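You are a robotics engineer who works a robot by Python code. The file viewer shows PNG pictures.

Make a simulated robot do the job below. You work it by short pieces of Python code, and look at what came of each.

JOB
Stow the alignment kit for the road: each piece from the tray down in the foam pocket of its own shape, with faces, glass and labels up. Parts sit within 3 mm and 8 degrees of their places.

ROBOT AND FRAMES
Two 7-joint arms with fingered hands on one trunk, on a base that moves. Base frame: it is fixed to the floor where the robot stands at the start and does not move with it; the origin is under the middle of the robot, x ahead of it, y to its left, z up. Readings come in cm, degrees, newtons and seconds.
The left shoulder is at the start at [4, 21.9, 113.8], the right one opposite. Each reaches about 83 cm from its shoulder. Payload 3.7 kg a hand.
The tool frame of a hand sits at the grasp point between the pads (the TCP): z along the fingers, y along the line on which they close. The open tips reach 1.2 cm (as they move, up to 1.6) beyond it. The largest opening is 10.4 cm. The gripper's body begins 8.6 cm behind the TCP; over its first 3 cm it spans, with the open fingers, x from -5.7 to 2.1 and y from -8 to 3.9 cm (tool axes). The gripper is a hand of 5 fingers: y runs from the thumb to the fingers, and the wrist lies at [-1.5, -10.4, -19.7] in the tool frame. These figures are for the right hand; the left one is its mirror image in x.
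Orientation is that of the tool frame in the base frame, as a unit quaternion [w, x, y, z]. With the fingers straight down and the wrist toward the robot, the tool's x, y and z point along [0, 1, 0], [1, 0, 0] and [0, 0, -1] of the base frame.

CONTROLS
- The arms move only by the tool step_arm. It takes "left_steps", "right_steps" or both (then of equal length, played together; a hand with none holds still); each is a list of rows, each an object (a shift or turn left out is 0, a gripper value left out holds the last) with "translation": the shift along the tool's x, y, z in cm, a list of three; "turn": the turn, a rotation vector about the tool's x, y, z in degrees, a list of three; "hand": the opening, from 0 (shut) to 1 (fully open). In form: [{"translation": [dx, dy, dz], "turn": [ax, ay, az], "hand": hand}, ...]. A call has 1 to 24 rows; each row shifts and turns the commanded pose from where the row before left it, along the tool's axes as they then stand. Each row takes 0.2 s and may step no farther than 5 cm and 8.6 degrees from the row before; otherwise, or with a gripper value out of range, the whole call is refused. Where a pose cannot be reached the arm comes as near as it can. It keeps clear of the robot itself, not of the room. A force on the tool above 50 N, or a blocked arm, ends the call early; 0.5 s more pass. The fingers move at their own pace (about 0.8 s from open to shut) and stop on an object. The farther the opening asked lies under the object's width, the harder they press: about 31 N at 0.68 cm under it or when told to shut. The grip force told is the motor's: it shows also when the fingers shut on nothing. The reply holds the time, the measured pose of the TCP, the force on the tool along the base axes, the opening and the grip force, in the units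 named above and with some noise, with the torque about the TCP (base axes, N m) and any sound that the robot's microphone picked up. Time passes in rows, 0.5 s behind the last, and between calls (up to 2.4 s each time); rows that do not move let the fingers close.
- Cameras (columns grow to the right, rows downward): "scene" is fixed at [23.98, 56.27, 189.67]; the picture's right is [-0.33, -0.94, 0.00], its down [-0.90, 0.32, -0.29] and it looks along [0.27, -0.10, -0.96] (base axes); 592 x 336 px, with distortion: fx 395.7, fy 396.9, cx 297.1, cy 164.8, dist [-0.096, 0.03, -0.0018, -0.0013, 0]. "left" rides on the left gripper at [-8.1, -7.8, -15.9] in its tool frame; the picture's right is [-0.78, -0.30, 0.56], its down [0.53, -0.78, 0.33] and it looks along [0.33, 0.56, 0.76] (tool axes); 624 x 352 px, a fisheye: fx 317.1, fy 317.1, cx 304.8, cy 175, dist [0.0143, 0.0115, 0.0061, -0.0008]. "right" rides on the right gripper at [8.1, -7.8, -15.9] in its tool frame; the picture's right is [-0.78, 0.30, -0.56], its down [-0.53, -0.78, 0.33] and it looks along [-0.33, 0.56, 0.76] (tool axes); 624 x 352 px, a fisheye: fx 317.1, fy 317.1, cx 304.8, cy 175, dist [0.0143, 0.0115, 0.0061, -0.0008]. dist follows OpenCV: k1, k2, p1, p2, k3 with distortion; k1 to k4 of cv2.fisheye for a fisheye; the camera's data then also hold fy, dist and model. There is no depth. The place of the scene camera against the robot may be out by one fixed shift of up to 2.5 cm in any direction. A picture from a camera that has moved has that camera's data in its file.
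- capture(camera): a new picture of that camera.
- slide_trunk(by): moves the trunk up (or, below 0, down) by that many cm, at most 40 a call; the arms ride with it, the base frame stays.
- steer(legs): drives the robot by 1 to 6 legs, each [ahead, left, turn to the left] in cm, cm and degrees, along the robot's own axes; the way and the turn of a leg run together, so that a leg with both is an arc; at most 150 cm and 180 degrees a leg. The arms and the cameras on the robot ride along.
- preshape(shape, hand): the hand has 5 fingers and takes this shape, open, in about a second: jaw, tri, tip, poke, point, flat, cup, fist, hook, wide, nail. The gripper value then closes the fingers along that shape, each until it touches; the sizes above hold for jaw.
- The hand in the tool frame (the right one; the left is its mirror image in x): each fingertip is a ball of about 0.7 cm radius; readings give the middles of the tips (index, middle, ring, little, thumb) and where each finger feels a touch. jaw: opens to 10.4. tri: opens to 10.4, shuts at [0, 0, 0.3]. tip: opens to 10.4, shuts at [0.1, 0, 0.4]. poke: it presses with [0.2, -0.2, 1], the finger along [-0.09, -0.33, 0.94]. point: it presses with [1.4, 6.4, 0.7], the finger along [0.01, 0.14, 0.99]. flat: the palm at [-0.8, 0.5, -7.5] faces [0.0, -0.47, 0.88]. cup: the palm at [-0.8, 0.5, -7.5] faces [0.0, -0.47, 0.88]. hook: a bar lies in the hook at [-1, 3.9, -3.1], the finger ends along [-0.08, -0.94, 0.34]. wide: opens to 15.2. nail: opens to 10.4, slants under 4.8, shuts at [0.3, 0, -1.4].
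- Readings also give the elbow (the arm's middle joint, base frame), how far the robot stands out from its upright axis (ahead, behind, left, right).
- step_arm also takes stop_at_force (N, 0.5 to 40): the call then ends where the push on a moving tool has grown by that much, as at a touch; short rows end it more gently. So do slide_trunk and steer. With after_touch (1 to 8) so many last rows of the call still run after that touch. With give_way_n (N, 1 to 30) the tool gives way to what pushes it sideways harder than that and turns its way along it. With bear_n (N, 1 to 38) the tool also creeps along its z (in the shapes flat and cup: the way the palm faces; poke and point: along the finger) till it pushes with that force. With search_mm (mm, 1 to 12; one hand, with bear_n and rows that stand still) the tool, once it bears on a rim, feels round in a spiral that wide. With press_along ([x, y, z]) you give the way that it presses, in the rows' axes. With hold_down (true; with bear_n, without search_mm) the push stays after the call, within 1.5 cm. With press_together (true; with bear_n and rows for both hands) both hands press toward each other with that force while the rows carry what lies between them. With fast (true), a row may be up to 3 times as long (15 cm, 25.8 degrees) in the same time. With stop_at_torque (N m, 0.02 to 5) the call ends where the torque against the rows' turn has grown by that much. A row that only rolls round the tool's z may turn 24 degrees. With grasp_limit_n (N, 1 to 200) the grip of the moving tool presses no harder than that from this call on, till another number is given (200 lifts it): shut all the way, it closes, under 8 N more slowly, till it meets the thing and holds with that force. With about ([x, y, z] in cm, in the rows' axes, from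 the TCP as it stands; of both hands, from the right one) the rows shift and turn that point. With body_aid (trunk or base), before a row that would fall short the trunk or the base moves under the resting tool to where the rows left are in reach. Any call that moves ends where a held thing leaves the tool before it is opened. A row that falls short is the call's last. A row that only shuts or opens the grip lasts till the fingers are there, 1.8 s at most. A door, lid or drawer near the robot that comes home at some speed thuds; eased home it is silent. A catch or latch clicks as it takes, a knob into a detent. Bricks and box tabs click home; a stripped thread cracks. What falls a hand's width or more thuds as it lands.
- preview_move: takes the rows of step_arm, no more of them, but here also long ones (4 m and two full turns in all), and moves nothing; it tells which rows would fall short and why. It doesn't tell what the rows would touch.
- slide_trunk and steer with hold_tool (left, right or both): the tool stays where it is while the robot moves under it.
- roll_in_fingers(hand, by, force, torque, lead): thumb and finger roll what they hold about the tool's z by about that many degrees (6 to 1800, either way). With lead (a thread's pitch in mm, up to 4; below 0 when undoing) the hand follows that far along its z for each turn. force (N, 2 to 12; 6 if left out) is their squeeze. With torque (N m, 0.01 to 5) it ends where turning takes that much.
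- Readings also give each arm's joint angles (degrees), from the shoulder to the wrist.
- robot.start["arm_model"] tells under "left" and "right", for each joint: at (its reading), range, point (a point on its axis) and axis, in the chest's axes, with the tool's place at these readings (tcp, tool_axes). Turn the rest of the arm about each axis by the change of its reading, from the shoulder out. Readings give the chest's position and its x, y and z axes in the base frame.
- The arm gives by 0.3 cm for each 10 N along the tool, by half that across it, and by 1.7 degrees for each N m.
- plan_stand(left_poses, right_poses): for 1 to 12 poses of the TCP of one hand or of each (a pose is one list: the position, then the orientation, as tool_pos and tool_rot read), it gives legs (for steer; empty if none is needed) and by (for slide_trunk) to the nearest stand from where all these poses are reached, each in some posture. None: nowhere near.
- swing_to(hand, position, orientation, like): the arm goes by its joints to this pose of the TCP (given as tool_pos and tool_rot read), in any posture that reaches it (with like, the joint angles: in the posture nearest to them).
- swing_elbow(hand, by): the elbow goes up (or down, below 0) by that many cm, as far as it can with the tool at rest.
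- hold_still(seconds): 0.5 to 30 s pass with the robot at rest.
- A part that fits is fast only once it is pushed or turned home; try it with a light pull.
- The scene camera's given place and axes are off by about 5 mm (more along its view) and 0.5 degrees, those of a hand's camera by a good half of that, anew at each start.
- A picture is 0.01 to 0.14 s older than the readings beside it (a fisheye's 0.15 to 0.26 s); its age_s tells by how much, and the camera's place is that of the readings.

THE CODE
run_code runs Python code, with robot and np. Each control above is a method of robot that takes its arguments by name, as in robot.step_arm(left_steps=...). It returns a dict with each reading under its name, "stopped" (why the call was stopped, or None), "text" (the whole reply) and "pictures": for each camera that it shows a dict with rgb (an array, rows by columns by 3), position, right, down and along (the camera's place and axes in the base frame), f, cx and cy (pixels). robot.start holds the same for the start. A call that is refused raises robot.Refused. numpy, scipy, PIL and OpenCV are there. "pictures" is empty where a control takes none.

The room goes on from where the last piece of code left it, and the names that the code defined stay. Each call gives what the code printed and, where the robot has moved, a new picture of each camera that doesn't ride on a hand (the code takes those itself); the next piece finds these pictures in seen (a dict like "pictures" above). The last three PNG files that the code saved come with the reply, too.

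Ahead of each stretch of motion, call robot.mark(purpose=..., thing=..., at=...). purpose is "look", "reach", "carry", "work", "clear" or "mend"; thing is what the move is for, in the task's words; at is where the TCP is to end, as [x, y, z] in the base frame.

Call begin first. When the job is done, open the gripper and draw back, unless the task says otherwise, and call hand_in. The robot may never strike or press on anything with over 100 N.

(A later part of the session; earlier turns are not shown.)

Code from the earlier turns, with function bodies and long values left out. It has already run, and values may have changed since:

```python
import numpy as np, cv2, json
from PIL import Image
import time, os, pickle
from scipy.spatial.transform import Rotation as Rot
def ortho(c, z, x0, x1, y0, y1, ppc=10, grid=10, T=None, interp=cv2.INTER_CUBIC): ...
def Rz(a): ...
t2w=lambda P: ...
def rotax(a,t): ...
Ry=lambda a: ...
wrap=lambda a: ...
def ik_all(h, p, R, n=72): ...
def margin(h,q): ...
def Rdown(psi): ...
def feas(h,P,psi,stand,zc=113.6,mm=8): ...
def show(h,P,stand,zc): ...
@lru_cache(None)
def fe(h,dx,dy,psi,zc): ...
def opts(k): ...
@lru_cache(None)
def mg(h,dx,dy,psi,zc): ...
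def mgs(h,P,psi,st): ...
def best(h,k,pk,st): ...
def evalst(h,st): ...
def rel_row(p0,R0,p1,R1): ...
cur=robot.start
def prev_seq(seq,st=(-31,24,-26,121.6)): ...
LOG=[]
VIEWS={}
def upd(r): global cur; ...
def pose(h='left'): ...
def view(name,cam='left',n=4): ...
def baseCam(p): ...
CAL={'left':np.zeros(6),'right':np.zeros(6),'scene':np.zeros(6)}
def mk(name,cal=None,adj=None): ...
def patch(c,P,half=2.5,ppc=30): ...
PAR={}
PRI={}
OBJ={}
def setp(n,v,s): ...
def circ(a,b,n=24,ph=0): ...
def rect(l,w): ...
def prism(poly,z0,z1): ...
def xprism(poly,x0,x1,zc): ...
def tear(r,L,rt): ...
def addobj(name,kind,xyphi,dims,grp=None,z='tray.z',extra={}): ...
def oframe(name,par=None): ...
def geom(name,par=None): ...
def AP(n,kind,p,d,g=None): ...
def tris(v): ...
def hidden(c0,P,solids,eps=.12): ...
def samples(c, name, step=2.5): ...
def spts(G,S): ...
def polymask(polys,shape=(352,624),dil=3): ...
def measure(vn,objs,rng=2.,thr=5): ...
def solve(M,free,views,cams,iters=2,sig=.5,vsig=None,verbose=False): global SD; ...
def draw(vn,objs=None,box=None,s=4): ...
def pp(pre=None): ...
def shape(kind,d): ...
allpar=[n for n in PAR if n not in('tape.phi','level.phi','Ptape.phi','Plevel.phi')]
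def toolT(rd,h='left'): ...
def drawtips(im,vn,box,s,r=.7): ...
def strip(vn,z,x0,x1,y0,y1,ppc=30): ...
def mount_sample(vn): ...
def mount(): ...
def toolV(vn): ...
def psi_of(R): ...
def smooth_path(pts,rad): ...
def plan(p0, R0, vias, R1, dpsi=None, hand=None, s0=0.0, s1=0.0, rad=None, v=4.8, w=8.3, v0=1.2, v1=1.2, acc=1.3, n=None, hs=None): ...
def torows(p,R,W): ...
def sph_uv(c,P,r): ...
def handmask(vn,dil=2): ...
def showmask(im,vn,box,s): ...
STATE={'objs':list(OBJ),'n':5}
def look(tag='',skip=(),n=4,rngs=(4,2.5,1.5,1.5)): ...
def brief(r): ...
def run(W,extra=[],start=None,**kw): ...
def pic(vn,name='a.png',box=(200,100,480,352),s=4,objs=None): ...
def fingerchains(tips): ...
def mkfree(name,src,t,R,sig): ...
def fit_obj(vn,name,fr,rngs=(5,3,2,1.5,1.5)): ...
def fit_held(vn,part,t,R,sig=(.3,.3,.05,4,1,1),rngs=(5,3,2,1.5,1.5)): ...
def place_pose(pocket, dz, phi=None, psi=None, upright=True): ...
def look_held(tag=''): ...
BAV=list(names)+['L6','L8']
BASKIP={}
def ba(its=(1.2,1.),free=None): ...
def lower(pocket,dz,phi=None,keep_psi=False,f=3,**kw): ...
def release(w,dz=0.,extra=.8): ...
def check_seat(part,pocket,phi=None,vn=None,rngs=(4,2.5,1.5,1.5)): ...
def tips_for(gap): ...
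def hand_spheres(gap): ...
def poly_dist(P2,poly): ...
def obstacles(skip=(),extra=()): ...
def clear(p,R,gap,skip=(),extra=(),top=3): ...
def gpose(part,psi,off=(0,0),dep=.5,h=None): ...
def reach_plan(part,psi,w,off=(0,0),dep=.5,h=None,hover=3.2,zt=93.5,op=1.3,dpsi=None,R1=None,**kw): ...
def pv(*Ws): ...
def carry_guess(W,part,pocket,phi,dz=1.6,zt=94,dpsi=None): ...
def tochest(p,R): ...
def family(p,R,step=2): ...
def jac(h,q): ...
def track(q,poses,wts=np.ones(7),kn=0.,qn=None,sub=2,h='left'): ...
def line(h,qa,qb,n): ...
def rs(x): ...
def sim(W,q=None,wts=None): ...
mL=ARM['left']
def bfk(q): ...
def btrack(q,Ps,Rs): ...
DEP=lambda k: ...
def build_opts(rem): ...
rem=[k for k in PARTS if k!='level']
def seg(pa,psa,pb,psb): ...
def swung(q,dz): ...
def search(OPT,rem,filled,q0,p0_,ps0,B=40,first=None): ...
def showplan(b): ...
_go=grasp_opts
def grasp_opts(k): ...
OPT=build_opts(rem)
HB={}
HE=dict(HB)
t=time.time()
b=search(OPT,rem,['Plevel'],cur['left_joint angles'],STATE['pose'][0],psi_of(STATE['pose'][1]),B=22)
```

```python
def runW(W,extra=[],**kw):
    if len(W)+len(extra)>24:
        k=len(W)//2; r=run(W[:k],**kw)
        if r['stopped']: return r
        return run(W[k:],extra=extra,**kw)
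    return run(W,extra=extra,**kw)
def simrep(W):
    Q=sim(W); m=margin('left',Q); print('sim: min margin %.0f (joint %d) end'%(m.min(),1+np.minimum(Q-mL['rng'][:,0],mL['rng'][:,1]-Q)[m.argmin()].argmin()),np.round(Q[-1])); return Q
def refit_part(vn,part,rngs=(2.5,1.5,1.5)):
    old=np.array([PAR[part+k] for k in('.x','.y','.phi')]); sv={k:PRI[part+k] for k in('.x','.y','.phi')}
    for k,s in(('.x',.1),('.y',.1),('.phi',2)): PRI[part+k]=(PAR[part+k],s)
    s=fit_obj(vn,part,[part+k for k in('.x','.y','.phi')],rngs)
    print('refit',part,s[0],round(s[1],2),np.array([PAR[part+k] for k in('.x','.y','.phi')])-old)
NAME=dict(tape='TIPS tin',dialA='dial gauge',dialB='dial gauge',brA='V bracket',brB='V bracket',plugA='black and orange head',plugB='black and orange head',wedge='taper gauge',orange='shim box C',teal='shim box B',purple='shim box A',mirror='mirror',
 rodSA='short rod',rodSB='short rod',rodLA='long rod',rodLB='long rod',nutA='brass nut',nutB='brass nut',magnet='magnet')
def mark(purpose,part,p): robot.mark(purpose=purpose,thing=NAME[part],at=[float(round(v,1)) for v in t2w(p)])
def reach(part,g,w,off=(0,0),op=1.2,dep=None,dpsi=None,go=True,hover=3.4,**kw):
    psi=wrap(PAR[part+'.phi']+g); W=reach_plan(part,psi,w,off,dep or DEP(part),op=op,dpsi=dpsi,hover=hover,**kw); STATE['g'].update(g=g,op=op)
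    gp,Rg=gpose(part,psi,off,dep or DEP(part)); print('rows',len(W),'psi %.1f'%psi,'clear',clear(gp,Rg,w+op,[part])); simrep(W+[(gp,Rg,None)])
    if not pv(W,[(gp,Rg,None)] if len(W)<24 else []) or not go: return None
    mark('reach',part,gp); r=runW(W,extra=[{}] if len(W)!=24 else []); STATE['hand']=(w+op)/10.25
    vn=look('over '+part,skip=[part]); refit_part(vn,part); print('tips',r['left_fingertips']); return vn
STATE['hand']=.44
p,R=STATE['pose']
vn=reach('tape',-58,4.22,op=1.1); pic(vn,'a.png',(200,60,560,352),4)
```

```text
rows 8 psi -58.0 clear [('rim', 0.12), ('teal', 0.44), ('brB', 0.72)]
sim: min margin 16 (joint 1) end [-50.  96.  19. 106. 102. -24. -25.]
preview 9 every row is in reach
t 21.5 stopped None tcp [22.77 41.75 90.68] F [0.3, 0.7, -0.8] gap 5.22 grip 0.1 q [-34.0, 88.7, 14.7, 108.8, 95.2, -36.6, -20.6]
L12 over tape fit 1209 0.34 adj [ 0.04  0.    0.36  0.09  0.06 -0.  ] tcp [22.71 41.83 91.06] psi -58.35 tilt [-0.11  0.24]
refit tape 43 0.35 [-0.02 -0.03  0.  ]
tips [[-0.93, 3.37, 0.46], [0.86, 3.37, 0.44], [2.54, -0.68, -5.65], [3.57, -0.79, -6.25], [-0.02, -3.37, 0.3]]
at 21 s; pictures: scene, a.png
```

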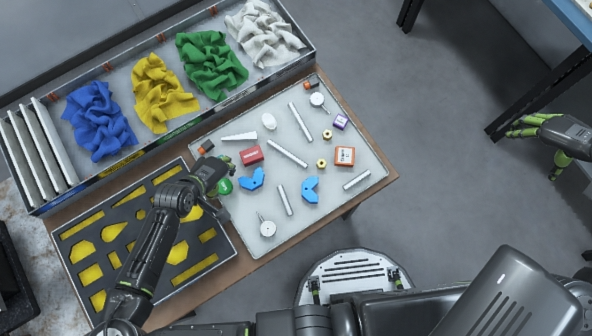

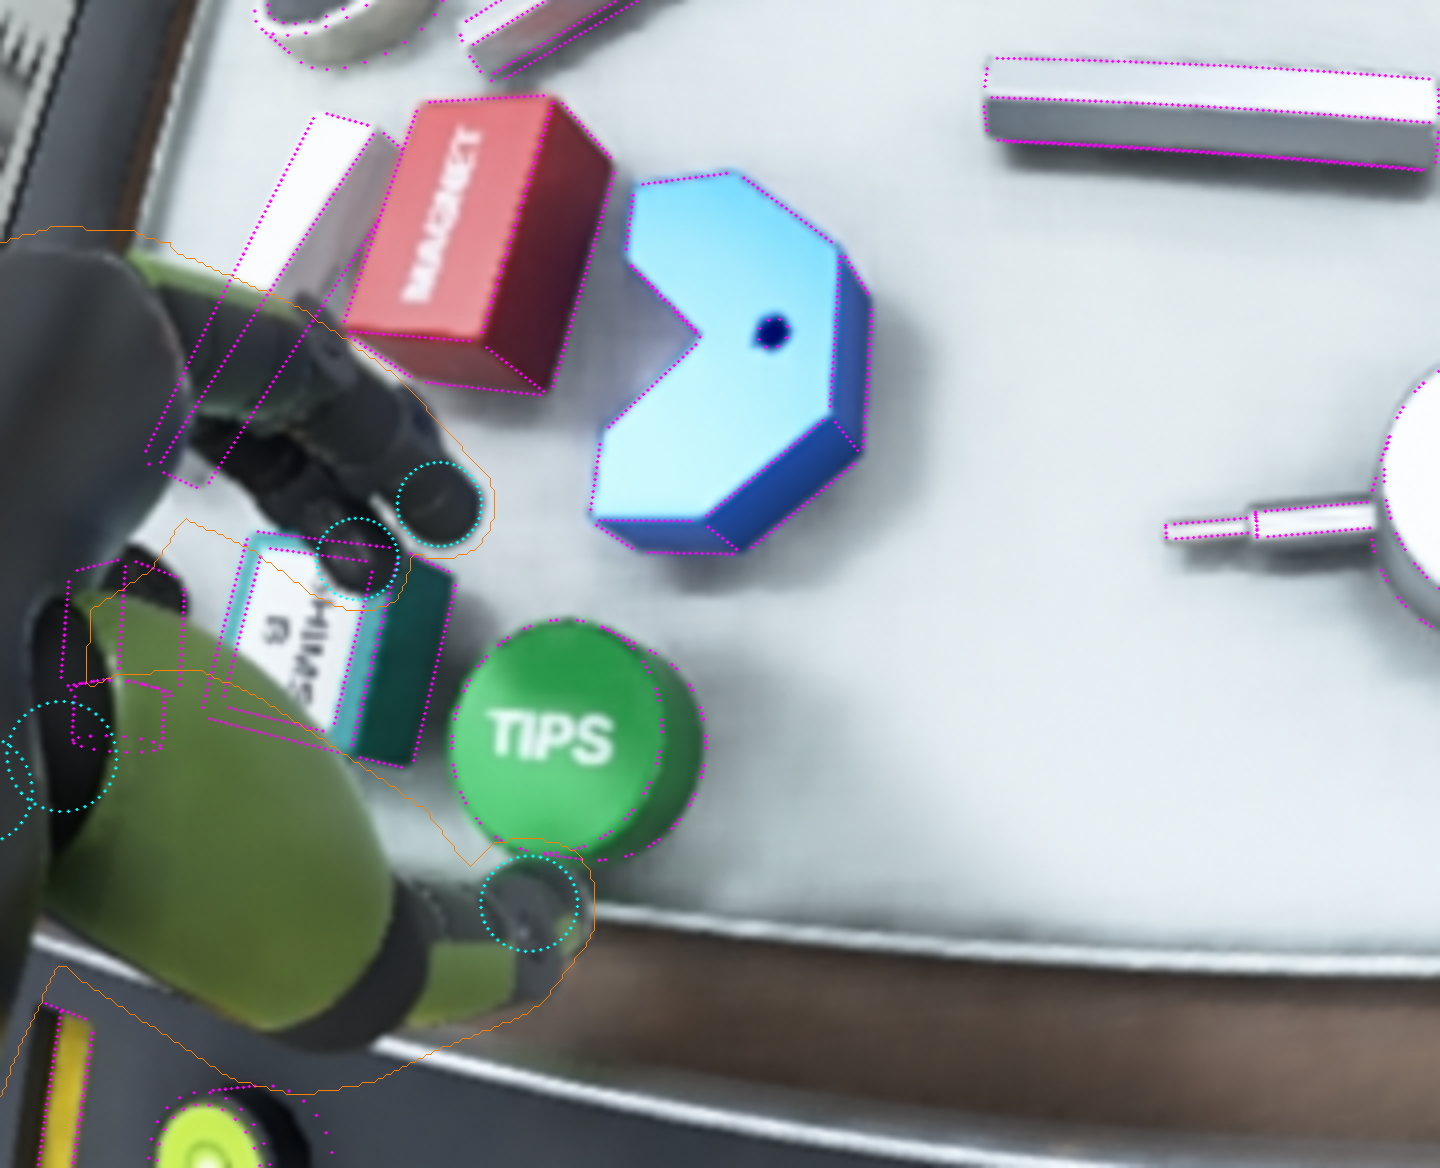

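```python
for i in range(6):
    q=robot.capture(camera='left')['pictures']['left']; im=q['rgb'].astype(np.float32)
    sh,_=cv2.phaseCorrelate(im[20:200,330:600].mean(2),VIEWS['L12']['img'][20:200,330:600].mean(2)); print(q['age_s'],q['position'],np.round(sh,2),round(float(im.mean()),1))
for im in VIEWS['L12']['all']: print(np.round(cv2.phaseCorrelate(im[20:200,330:600].mean(2),VIEWS['L12']['img'][20:200,330:600].mean(2))[0],2))
print(VIEWS['L12']['age_s'],VIEWS['L12']['position'],cur['chest position'],LOG[-2]['chest position'])
vn=look('again',skip=['tape'])
```

```text
0.17 [ 43.59  65.25 106.66] [-0.05  0.02] 133.3
0.17 [ 43.59  65.25 106.66] [0.02 0.  ] 148.1
0.17 [ 43.59  65.25 106.66] [ 0.03 -0.  ] 155.4
0.17 [ 43.59  65.25 106.66] [-0.04  0.02] 129.9
0.17 [ 43.59  65.25 106.66] [0.01 0.02] 144.2
0.17 [ 43.59  65.25 106.66] [-0.04  0.01] 139.8
[ 0.02 -0.04]
[0.02 0.  ]
[-0.01  0.01]
[-0.03  0.03]
0.17 [ 43.59  65.25 106.66] [6.8, 35.92, 120.99] [6.76, 35.93, 120.99]
L13 again fit 1213 0.34 adj [ 0.04  0.    0.37  0.09  0.08 -0.01] tcp [22.72 41.83 91.06] psi -58.36 tilt [-0.13  0.26]
at 21 s; pictures: none, as the robot has not moved
```

```python
def plan(p0,R0,vias,R1,dpsi=None,hand=None,s0=0.,s1=0.,rad=None,v=4.8,w=8.3,v0=1.2,v1=1.2,acc=1.5,n=None,hs=None):
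    P,ss=smooth_path([p0]+list(vias),rad or [(5,10)]*(len(vias)-1)); L=ss[-1]
    u=np.clip((ss-s0)/max(L-s0-s1,1e-6),0,1); k=.12; u=np.where(u<k,u*u/(2*k),np.where(u>1-k,1-k-(1-u)**2/(2*k),u-k/2))/(1-k)
    if dpsi is None: dpsi=wrap(psi_of(R1)-psi_of(R0))
    rest=Rot.from_matrix((Rz(np.radians(dpsi))@R0).T@R1).as_rotvec(); ang=np.hypot(dpsi,np.degrees(np.linalg.norm(rest)))
    ds=ss[1]; vl=np.minimum(v,w/np.maximum(np.gradient(u*ang,ss),1e-6))
    vl=np.minimum(vl,np.minimum(np.sqrt(v0**2+2*acc*ss),np.minimum(np.sqrt(.3+2*acc*(L-ss)),.16+1.2*(L-ss))))
    T=np.r_[0,np.cumsum(ds/((vl[1:]+vl[:-1])/2))]; N=n or max(1,int(np.ceil(T[-1]))); out=[]
    for i in range(1,N+1):
        s=np.interp(T[-1]*i/N,T,ss); uu=np.interp(s,ss,u); hd=None
        if hand is not None:
            a,b=hs or (s0,L-s1-1.5); hd=hand[0]+(hand[1]-hand[0])*float(np.clip((s-a)/max(b-a,1e-6),0,1))
        out.append((np.array([np.interp(s,ss,P[:,j]) for j in range(3)]),Rz(np.radians(dpsi*uu))@R0@Rot.from_rotvec(rest*uu).as_matrix(),hd))
    return out
def grasp(force=10,sig=(.3,.3,.05,4,1,1),dxy=(0,0)):
    G=STATE['g']; part=G['part']; p,R=STATE['pose']; gp,Rg=gpose(part,PAR[part+'.phi']+G['g'],G['off'],G['dep']); gp=gp+Rg@[dxy[0],dxy[1],0]
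    print('correction',gp-p,'%.1f'%wrap(psi_of(Rg)-psi_of(R))); dz=p[2]-gp[2]
    W=[(np.r_[gp[:2],gp[2]+z],Rg,None) for z in(dz*.78,dz*.45,dz*.17,.12,0)]
    r=run(W,extra=[{'hand':0.0}],stop_at_force=5,grasp_limit_n=force); print('tips',r['left_fingertips'])
    vn=look('gripped '+part,skip=[part]); t,Rp,_=oframe(part); fit_held(vn,part,t,Rp,sig)
    if not r['stopped']: STATE['objs'].remove(part)
    return vn
t_,R_=STATE['pose']; STATE['pose']=(np.r_[t_[:2],90.74],R_)
vn=grasp(); pic(vn,'a.png',(220,130,420,330),6)
```

```text
correction [ 0.   -0.01 -3.35] 0.4
t 24.1 stopped stopped in row 6 (left hand): the force on the tool changed by as much as was asked; the commanded pose now lies on the row's line, as far along as the tool got tcp [22.85 41.65 87.53] F [-0.3, 0.0, 0.7] gap 3.84 grip 2.7 q [-43.2, 97.1, 11.9, 106.7, 101.8, -22.2, -23.3]
    left_touch : [[-0.68, 1.75, 0.35], [0.6, 1.92, 0.38], None, None, [0.13, -2.55, 0.47]]
    stopped in row 6 (left hand) : the force on the tool changed by as much as was asked; the commanded pose now lies on the row's line, as far along as the tool got
tips [[-0.94, 2.37, 0.36], [0.82, 2.44, 0.39], [2.54, -0.68, -5.65], [3.57, -0.79, -6.25], [-0.01, -3.0, 0.29]]
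L14 gripped tape fit 990 0.42 adj [-0.02  0.09  0.04  0.02  0.09  0.02] tcp [22.83 41.75 87.61] psi -57.64 tilt [ 0.17 -0.05]
held tape 41 0.38 pose [22.72 41.86 85.43] phi 0.0 rx 0.2 ry -0.8 moved [ 0.01  0.05 -0.01] dphi 0.0 in tool [-0.03 -0.16  2.17] sd [0.03 0.03 0.05 0.   0.87 0.71]
at 24 s; pictures: scene, a.png
```

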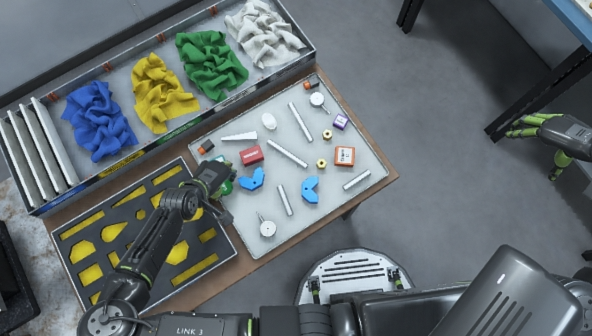

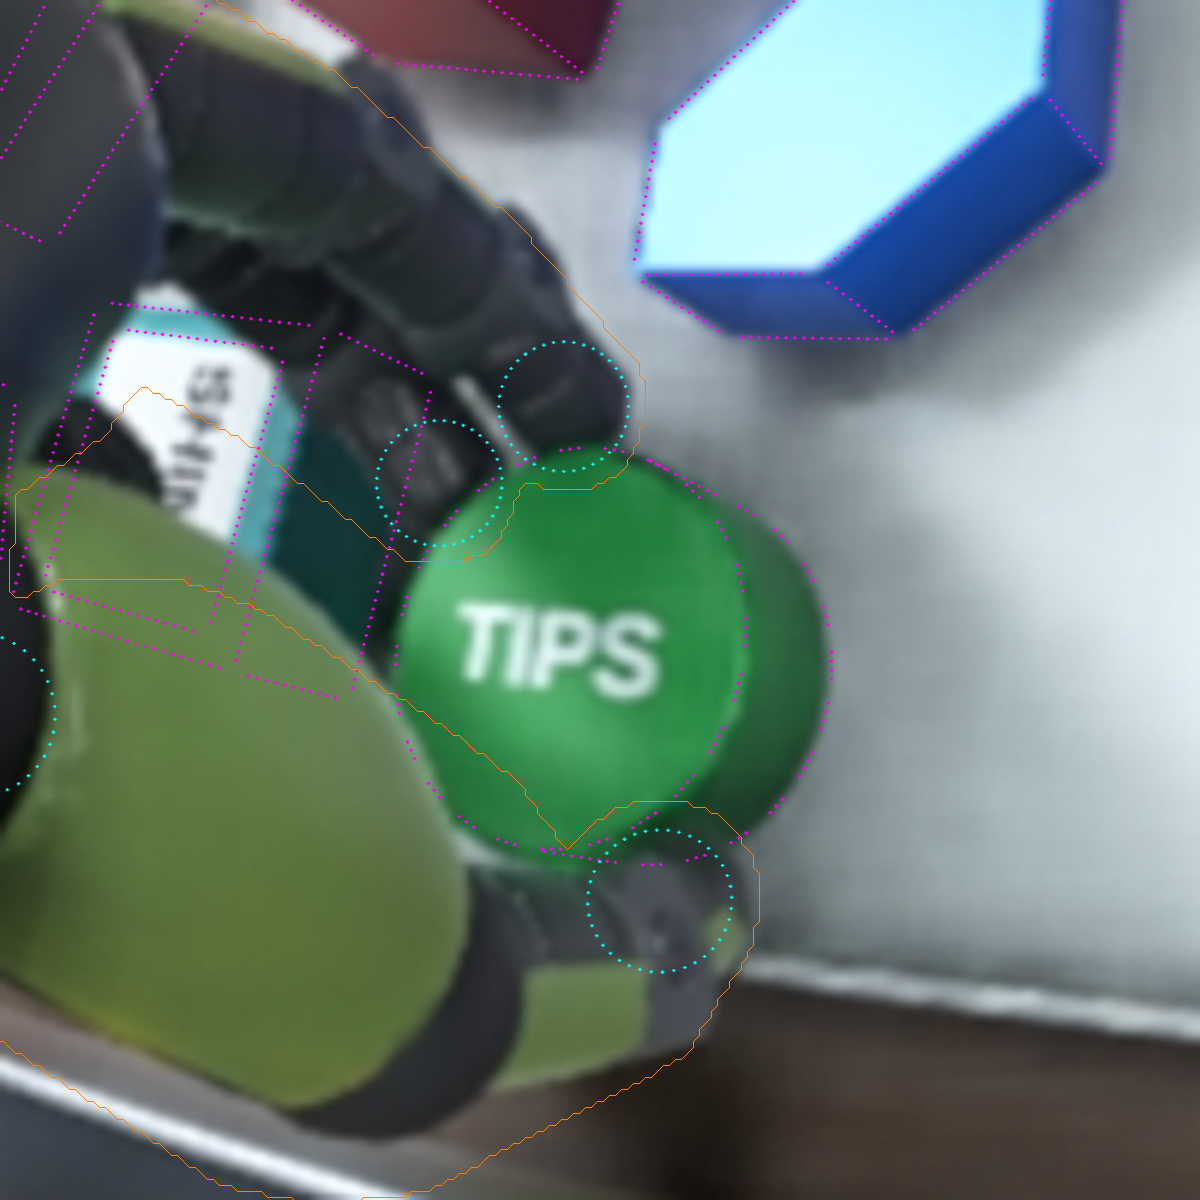

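```python
r=run([],extra=[{'hand':0.0},{}],grasp_limit_n=10); print(r['left_fingertips'])
vn=look('gripped tape',skip=['tape']); t,Rp,_=oframe('tape'); fit_held(vn,'tape',t,Rp)
def resid(vn,rng=2.5):
    M=measure(vn,[k for k in VIEWS[vn]['objs']],rng); solve(M,[],[],[],iters=1) if 0 else None
    c=mk(vn); o=[]
    for m in M:
        P,_=spts(geom(m['k']),m['S']); r=((c.proj(P)-m['u'])*m['n']).sum(1); o.append('%s %d %.2f'%(m['k'],len(r),np.median(abs(r))))
    print(vn,'; '.join(o))
resid(vn); resid('L12'); pic(vn,'a.png',(180,0,624,352),3.5)
```

```text
t 25.0 stopped None tcp [22.83 41.65 87.51] F [0.1, -0.1, 0.6] gap 3.58 grip 9.4 q [-43.2, 97.0, 11.9, 106.7, 101.8, -22.2, -23.4]
    left_mean force : [-0.14, -0.14, 0.3]
    left_touch : [[-0.7, 1.88, 0.42], [0.69, 1.87, 0.37], None, None, [0.0, -2.31, 0.28]]
    right_mean force : [-0.1, -0.01, -0.07]
[[-0.98, 2.22, 0.5], [0.94, 2.4, 0.37], [2.44, -0.67, -6.11], [3.62, -0.8, -6.76], [0.01, -2.9, 0.3]]
L15 gripped tape fit 977 0.41 adj [-0.05  0.1   0.05 -0.02  0.04 -0.01] tcp [22.8  41.74 87.61] psi -57.67 tilt [ 0.25 -0.17]
held tape 37 0.27 pose [22.7  41.88 85.44] phi 0.0 rx 0.2 ry -1.0 moved [-0.02  0.07  0.  ] dphi 0.0 in tool [-0.01 -0.19  2.17] sd [0.03 0.03 0.05 0.   0.87 0.76]
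L15 teal 22 0.54; magnet 142 0.28; mirror 68 0.42; wedge 55 0.07; rodLA 3 0.93; rodLB 156 0.58; rodSB 214 0.60; brA 34 0.31; brB 188 0.37; dialB 130 0.57; s_level 20 0.66; H 37 0.27
L12 teal 73 0.35; magnet 129 0.26; tape 44 0.37; mirror 67 0.35; wedge 55 0.20; rodLA 70 0.27; rodLB 207 0.39; rodSB 179 0.40; brA 107 0.27; brB 166 0.33; plugB 8 0.97; dialB 126 0.40; Pshort1 31 0.36; s_level 19 0.50
at 25 s; pictures: scene, a.png
```

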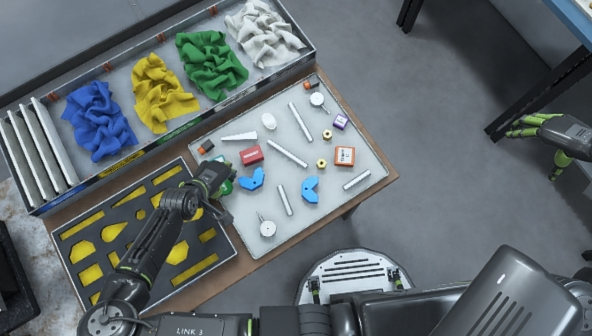

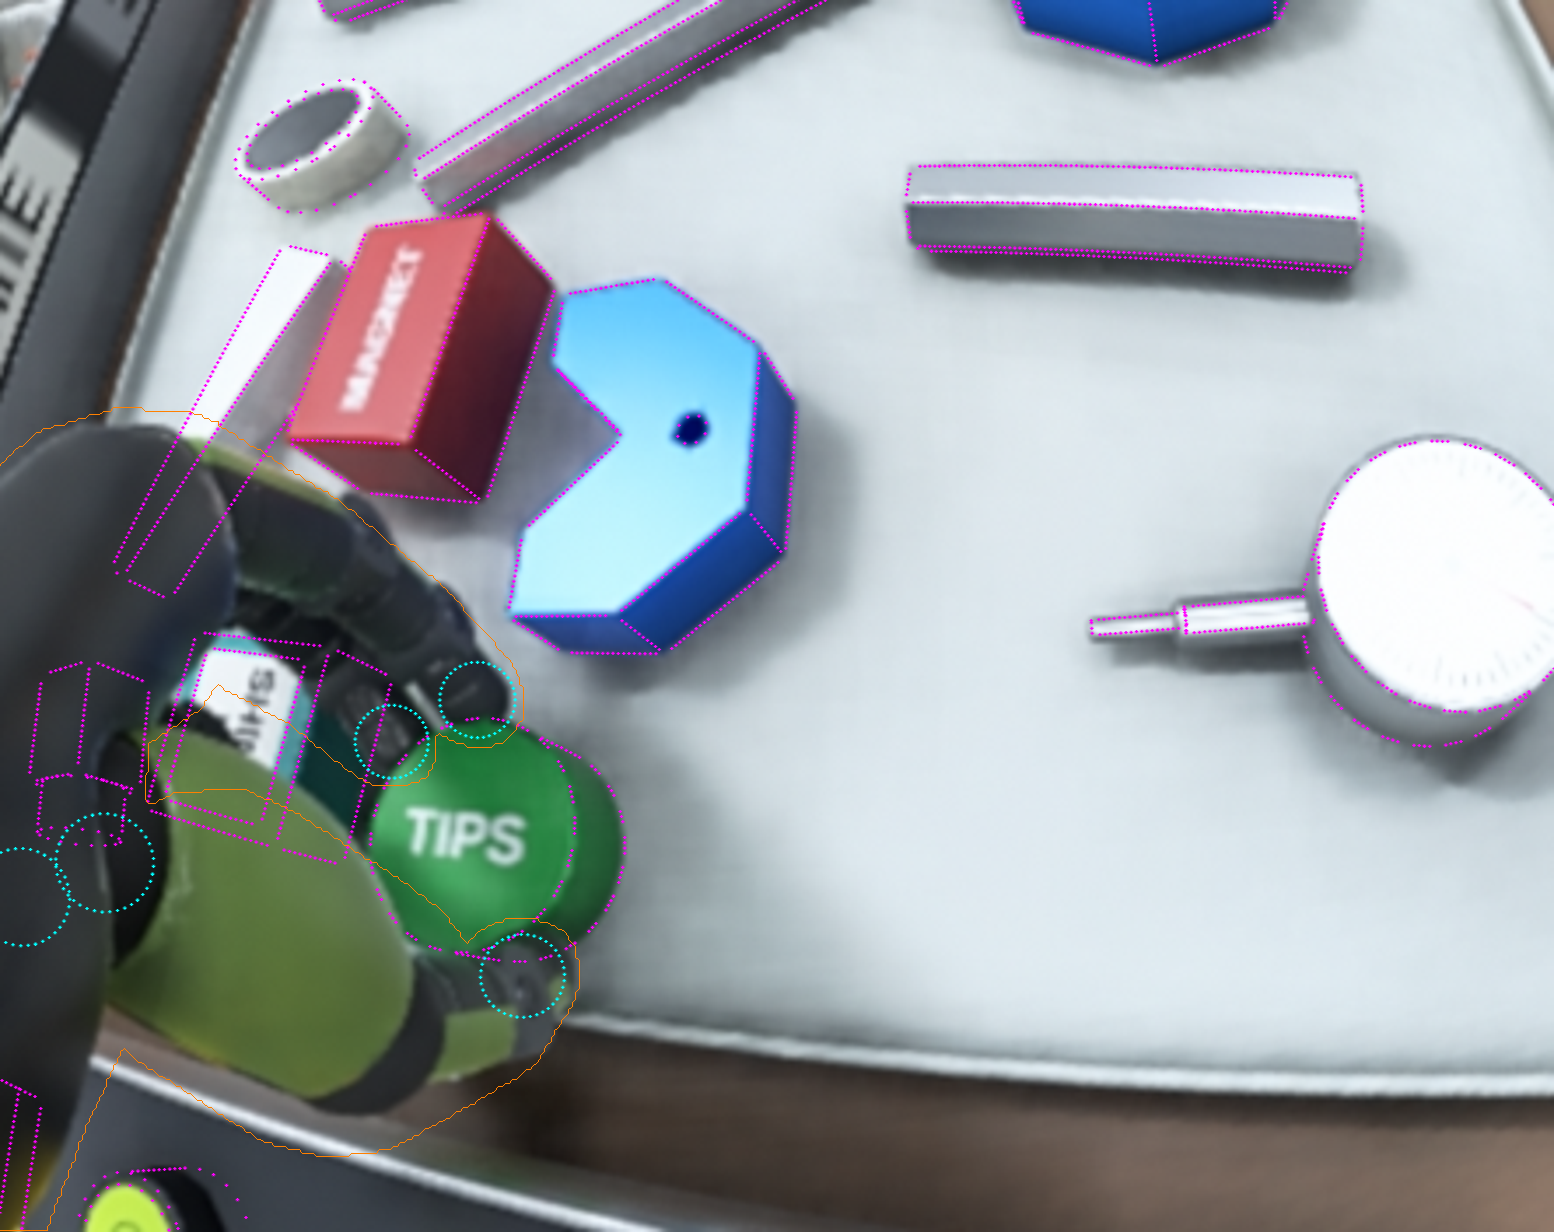

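```python
_measure0=measure
def measure(vn,objs,rng=2.,thr=5):
    out=[]
    for m in _measure0(vn,objs,rng,thr):
        k=m['k']
        if k.startswith('s_') or (k=='H' and PAR['H.y']>47):
            P,_=spts(geom(k),m['S']); ok=P[:,2]>PAR['foam.z']+PAR['foam.h']+(.15 if k!='H' else -.03)
            if not ok.any(): continue
            for f in('S','n','u','w'): m[f]=m[f][ok]
        out.append(m)
    return out
STATE['objs'].remove('tape')
def carry(pocket,p2,dz=1.45,dpsi=None,zt=93.5,sym=True,go=True,**kw):
    # p2: the hand's turn at the pocket, roughly; the part's own turn is snapped to the pocket's
    part=STATE['part']; p,R=STATE['pose']; hp,hR=STATE['inhand']; Sy=grasp_opts(part)[1]; ph=oframe(pocket)[2]['phi']
    if Sy is None: phi=PAR['H.phi']+p2-psi_of(R)
    else: phi=min([ph+s for s in Sy],key=lambda a:abs(wrap(psi_of(place_pose(pocket,dz,a)[1])-p2)))
    tg,Rt=place_pose(pocket,dz,phi,upright=False); STATE['pl']=dict(pocket=pocket,phi=phi)
    W=plan(p,R,[np.r_[p[:2],zt],np.r_[tg[:2],zt],tg],Rt,dpsi=None if dpsi is None else dpsi+wrap(psi_of(Rt)-psi_of(R)-dpsi),s0=3,s1=1.,rad=[(2.5,4),(4,2.)],v0=.7,**kw)
    print('rows',len(W),'psi %.1f'%psi_of(Rt),'clear',clear(tg-[0,0,dz-.1],Rt,STATE['g']['w']+1.2)); simrep(W)
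    if not pv(W) or not go: return None
    mark('carry',part,tg-[0,0,dz]); r=runW(W,extra=[{}] if len(W)!=24 else [])
    vn=look_held('over '+pocket); print('  off pocket',oframe('H')[0]-oframe(pocket)[0],'dphi %.1f'%wrap(PAR['H.phi']-phi)); return vn
vn=carry('Ptape',-58); pic(vn,'a.png',(180,0,624,352),3.5)
```

```text
rows 10 psi -58.0 clear [('s_level', 7.13), ('bin', 9), ('rim', 9)]
sim: min margin 27 (joint 1) end [-35.  58.  48.  87.  95. -77. -60.]
preview 10 every row is in reach
t 27.3 stopped None tcp [20.76 62.53 90.63] F [0.0, 0.0, -0.7] gap 3.58 grip 10.0 q [-37.4, 58.9, 49.2, 87.6, 96.9, -75.8, -59.6]
    left_touch : [[-0.66, 1.79, 0.4], [0.72, 1.96, 0.44], None, None, [0.01, -2.31, 0.32]]
L16 over Ptape fit 818 0.23 adj [ 0.09  0.02  0.02  0.09  0.02 -0.06] tcp [20.86 62.56 90.7 ] psi -57.95 tilt [-0.08 -0.14]
held tape 35 0.32 pose [20.75 62.69 88.53] phi -0.3 rx 0.0 ry -1.4 moved [-0.   -0.02  0.  ] dphi 0.0 in tool [-0.02 -0.17  2.17] sd [0.04 0.04 0.04 0.   1.21 0.84]
  part at [20.76 62.69 88.53] phi -0.3
  off pocket [-0.1   0.04  1.48] dphi 0.0
at 27 s; pictures: scene, a.png
```

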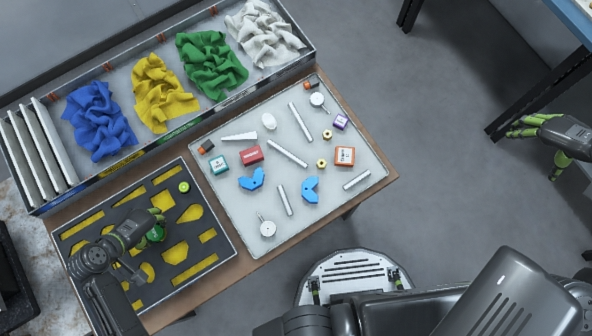

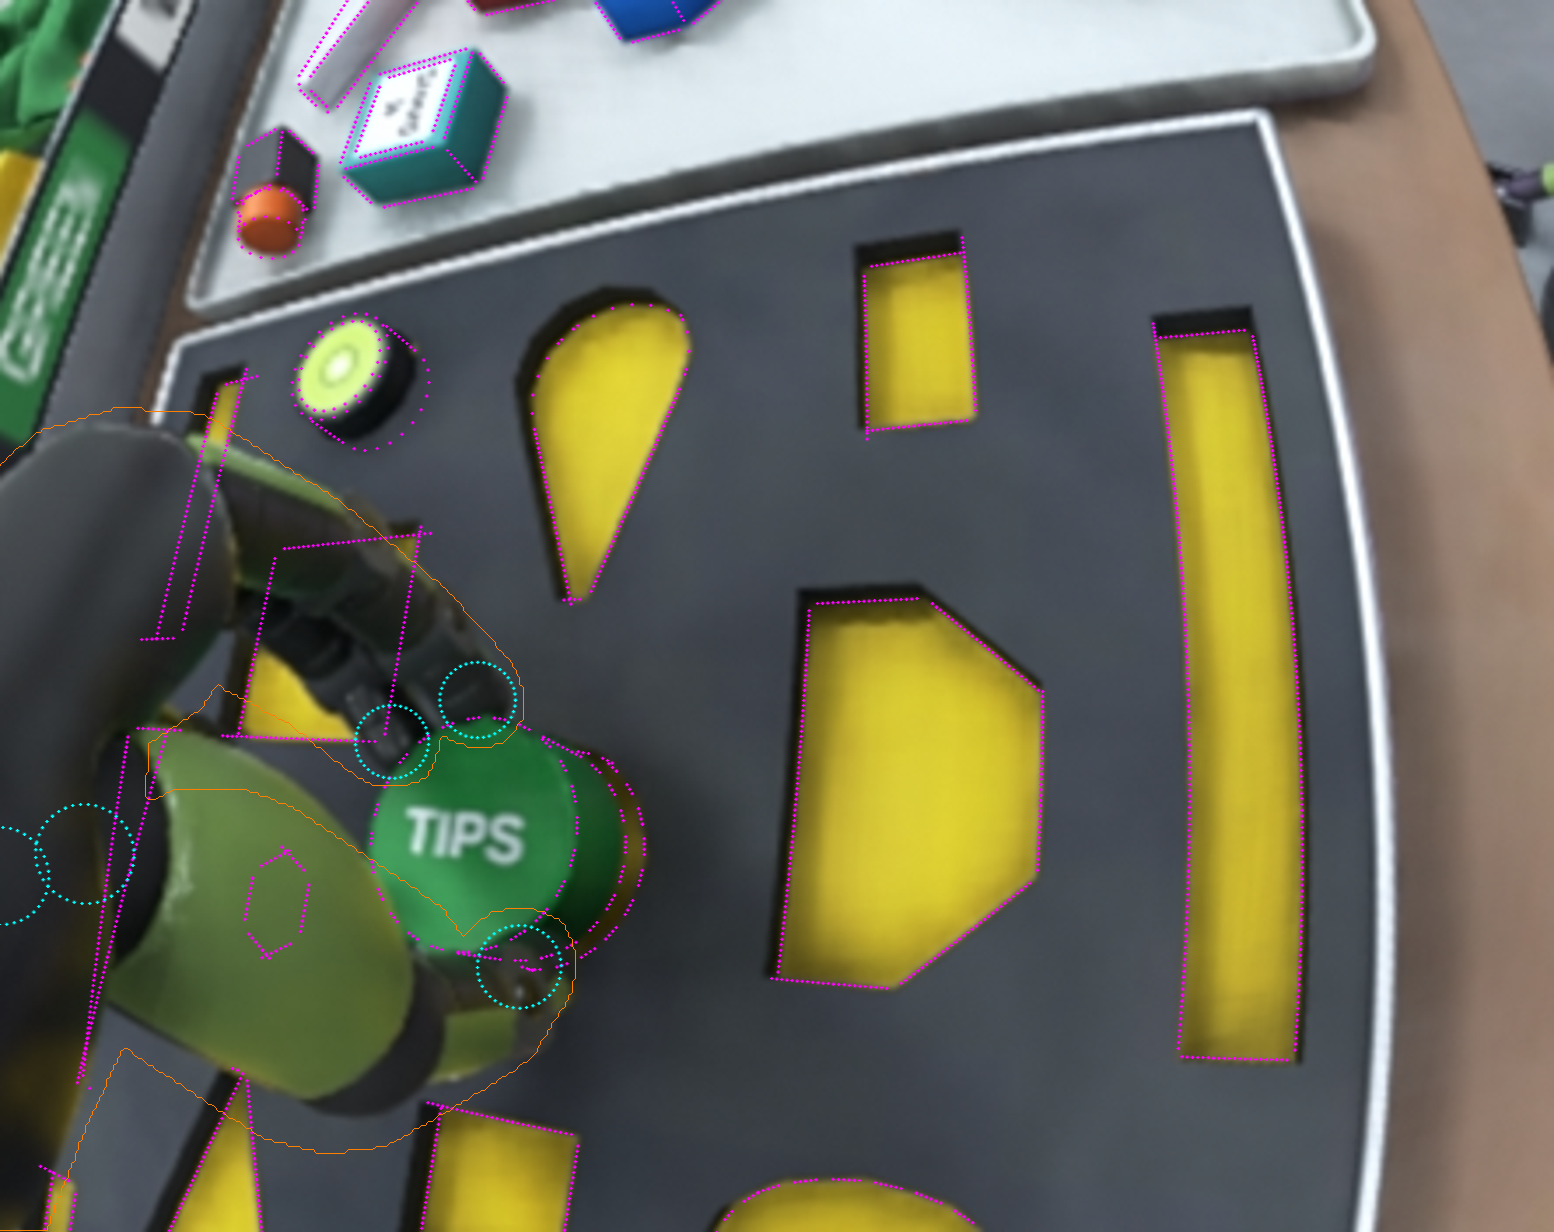

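```python
_samples0=samples
def samples(c,name,step=2.5):
    S=_samples0(c,name,step)
    if name[0]=='P' and len(S):
        v=geom(name)[0][0]; n=len(v)//2; B=S[S[:,1]<n].copy()
        if len(B):
            U=B.copy(); U[:,1:3]+=n; G=[(v,0,0)]; P,T=spts(G,B); uv=c.proj(P); tg=c.proj(P+.02*T)-uv; tg/=np.linalg.norm(tg,axis=1,keepdims=True); d=c.proj(spts(G,U)[0])-uv
            S=np.vstack([S,U[np.abs(d[:,0]*tg[:,1]-d[:,1]*tg[:,0])>3.5]])
        # drop floor edges that the near rim hides
        P,_=spts([(v,0,0)],S); X=P+(c.pos-P)*((v[n,2]-P[:,2])/(c.pos[2]-P[:,2]))[:,None]; S=S[poly_dist(X[:,:2],v[:n,:2])<.01]
        P,_=spts([(v,0,0)],S); X=P+(c.pos-P)*((v[0,2]-P[:,2])/(c.pos[2]-P[:,2]))[:,None]
    return S
setp('case.z',87.85,.3)
addobj('case','ring',(21.05,67.55,0),dict(l=31.0,w=39.8),z='case.z'); allpar+=['case.'+k for k in('x','y','phi','l','w','z')]
def ba(its=(1.2,1.),free=None):
    fr=[n for n in (free or allpar)]
    for rng in its:
        M=[]
        for v in BAV:
            p=VIEWS[v]; ob=[k for k in p['objs'] if k!='H' and k not in BASKIP.get(v,())]; keep=p['objs']; p['objs']=[k for k in keep if k!='H']
            M+=measure(v,ob,rng*(1.5 if mk(v).pos[2]<112 else 1)); p['objs']=keep
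        s=solve(M,fr,[v for v in BAV if v!='S0'],['left','right','scene'],sig=.4)
    print('BA',s,CAL['left'],'tray %.2f foam %.2f +%.2f'%(PAR['tray.z'],PAR['foam.z'],PAR['foam.h']))
def addBA(vn,skip=()):
    p=VIEWS[vn]; BASKIP[vn]=skip
    if 'H' in p['objs']:
        c=mk(vn); p['mask0']=p['mask']; p['mask']=p['mask']|polymask([cv2.convexHull(c.proj(g[0]).astype(np.float32))[:,0] for g in geom('H')],dil=2)
    BAV.append(vn)
def seatpar(part,pocket):
    # a seated part as a landmark: flat on the floor, place and turn free
    nm='s_'+part; tp=oframe(pocket)[0]; ph=PAR[nm+'.phi']; m=dict(OBJ[part]['m']); m['z']='foam.z'
    for k,v,s in(('x',tp[0],.12),('y',tp[1],.12),('phi',PRI[nm+'.phi'][0],2.5)):
        old=PAR[nm+'.'+k]; setp(nm+'.'+k,v,s); PAR[nm+'.'+k]=old; m[k]=nm+'.'+k
        if nm+'.'+k not in allpar and not(k=='phi' and part in('level','tape')): allpar.append(nm+'.'+k)
    OBJ[nm]['m']=m
def keepH(fn):
    vn=STATE['last']; c=mk(vn); t,R,_=oframe('H'); rel=((t-c.pos)@c.R,c.R.T@R); fn()
    c=mk(vn); tt,Rt=toolV(vn); t=c.pos+c.R@rel[0]; R=c.R@rel[1]; STATE['pose']=(tt,Rt); STATE['inhand']=((t-tt)@Rt,Rt.T@R); mkfree('H',STATE['part'],t,R,(.1,.1,.04,2,1.5,1.5)); print('H now',t)
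seatpar('level','Plevel'); addBA('L16'); BASKIP['L15']=('tape',); BAV.append('L15'); VIEWS['L15']['objs']=[k if k!='H' else 'tape' for k in VIEWS['L15']['objs']]
for v in BAV:
    if 'case' not in VIEWS[v]['objs']: VIEWS[v]['objs'].append('case')
STATE['objs'].append('case')
Image.fromarray(np.hstack([ortho(mk(v),87.85,3,9,45,52,60,1) for v in('S0','L1','L16')])).save('b.png')
keepH(lambda:ba((1.5,1.2,1.))); pp(['case','Ptape','Pbr2','Pbr','Pdial','Pdial2','Plong','Plong2','Pplug','Pplug2','s_level','rodS','rodL','br','dial','magnet'])
pic('L16','a.png',(180,0,624,352),3.5)
```

```text
BA (16198, 0.1975814181352339) [-0.2  -0.22  0.08 -0.17  0.41  0.3 ] tray 85.42 foam 86.95 +0.81
H now [20.67 62.71 88.48]
magnet x=26.10 y=31.29 phi=79.50 l=5.66 w=3.63 h=2.91
rodL r=0.88 l=12.94
rodS r=0.90 l=8.45
br D=4.36 W=6.95 xn=0.35 wn=1.82 xs=0.00 wb=1.59 h=2.18 ri=0.31 xh=-1.02
dial r=2.02 h=2.04 rs=0.21 l1=4.06 l2=5.55 zs=0.80 rt=0.12
Plong l=13.20 w=2.02
Plong2 x=7.78 y=58.89 phi=90.04
Pbr D=4.58 W=7.18 xs=-0.03 wb=1.64
Pbr2 x=13.61 y=61.00 phi=-0.05
Pdial r=2.22 L=5.53 rt=0.39
Pdial2 x=20.78 y=51.68 phi=89.86
Ptape x=20.78 y=62.66 phi=0.00 r=2.30
Pplug l=4.56 w=2.39
Pplug2 x=13.61 y=51.88 phi=90.15
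s_level x=27.79 y=50.96 z=87.08 phi=0.00 rx=-1.01 ry=-0.62
case z=87.94 x=20.89 y=67.52 phi=0.02 l=30.91 w=39.89
at 27 s; pictures: b.png, a.png
```

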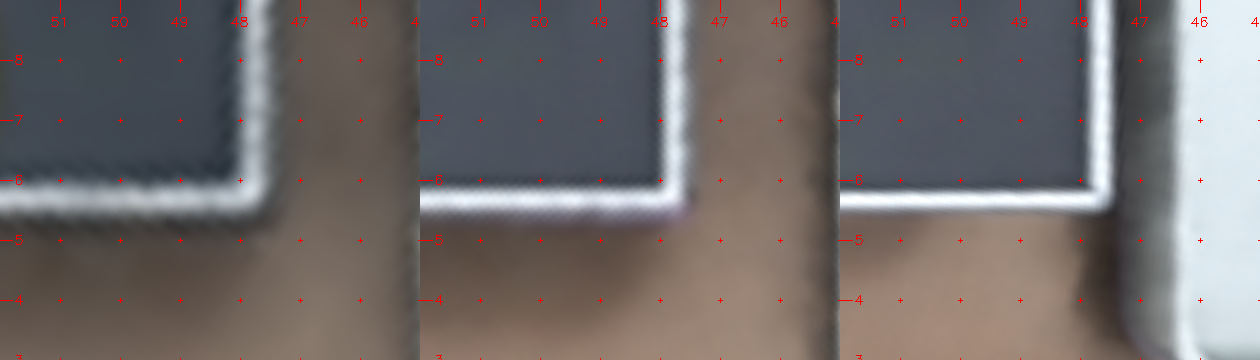

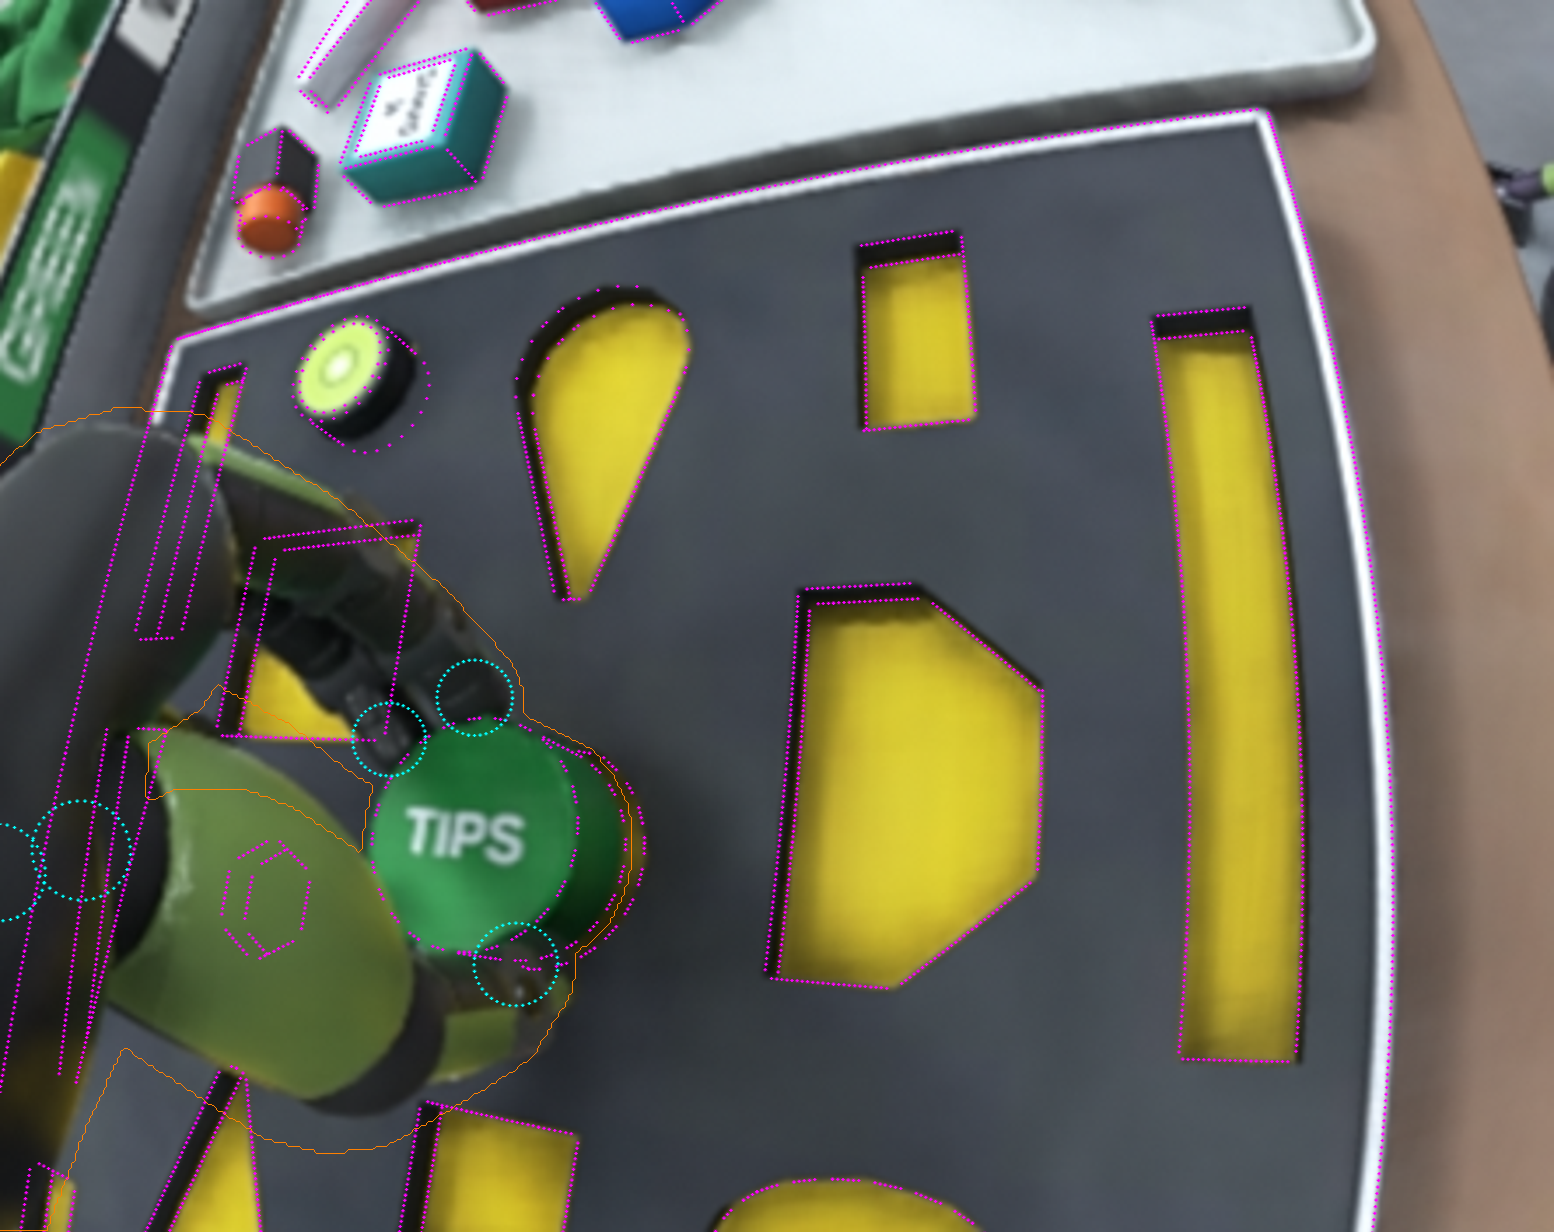

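```python
def lower(f=4,dz=0.0,upright=None):
    pl=STATE['pl']; pocket=pl['pocket']; p,R=STATE['pose']; hp,hR=STATE['inhand']; part=STATE['part']; rnd=grasp_opts(part)[1] is None
    tg,Rt=place_pose(pocket,dz,pl['phi'],psi=psi_of(R) if rnd else None,upright=bool(upright))
    top=tg[2]-dz+PAR['foam.h']+.3; zmin=PAR['foam.z']+PAR['foam.h']+1.27; z1=max(tg[2],zmin); STATE['drop']=z1-tg[2]+dz
    W=[(np.r_[tg[:2],max(top,(p[2]+top)/2)],Rt,None),(np.r_[tg[:2],top],Rt,None)]
    n=max(1,int(np.ceil((top-z1)/.3))); W+=[(np.r_[tg[:2],top+(z1-top)*i/n],Rt,None) for i in range(1,n+1)]
    print('shift',tg-p,'turn',Rot.from_matrix(Rt@R.T).as_rotvec(degrees=True),'to z %.2f, left over floor %.2f'%(z1,STATE['drop']))
    r=run(W,extra=[{}],stop_at_force=f); vn=look_held('down in '+pocket); print('  off pocket',oframe('H')[0]-oframe(pocket)[0],'dphi %.1f'%wrap(PAR['H.phi']-pl['phi'])); return vn
vn=lower(); pic(vn,'a.png',(220,130,420,330),5)
```

```text
shift [ 0.1  -0.06 -1.53] turn [ 0.28 -0.16 -0.  ] to z 89.16, left over floor 0.00
t 29.2 stopped stopped in row 7 (left hand): the force on the tool changed by as much as was asked; the commanded pose now lies on the row's line, as far along as the tool got tcp [20.92 62.4  89.43] F [-0.7, -1.3, 0.0] gap 3.52 grip 10.1 q [-37.9, 59.0, 47.3, 87.1, 97.1, -73.4, -60.5]
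    left_touch : [[-0.68, 1.86, 0.36], [0.65, 2.1, 0.41], None, None, [0.0, -2.38, 0.27]]
    stopped in row 7 (left hand) : the force on the tool changed by as much as was asked; the commanded pose now lies on the row's line, as far along as the tool got
L17 down in Ptape fit 1234 0.17 adj [ 0.12  0.09  0.01 -0.15  0.17 -0.21] tcp [20.93 62.46 89.48] psi -58.00 tilt [0.07 0.14]
held tape 22 0.18 pose [20.8  62.62 87.28] phi -0.3 rx 0.1 ry -2.6 moved [ 0.02 -0.01  0.01] dphi 0.0 in tool [-0.03 -0.2   2.2 ] sd [0.05 0.05 0.04 0.   1.17 0.92]
  part at [20.8  62.62 87.28] phi -0.3
  off pocket [ 0.02 -0.04  0.33] dphi 0.0
at 29 s; pictures: scene, a.png
```

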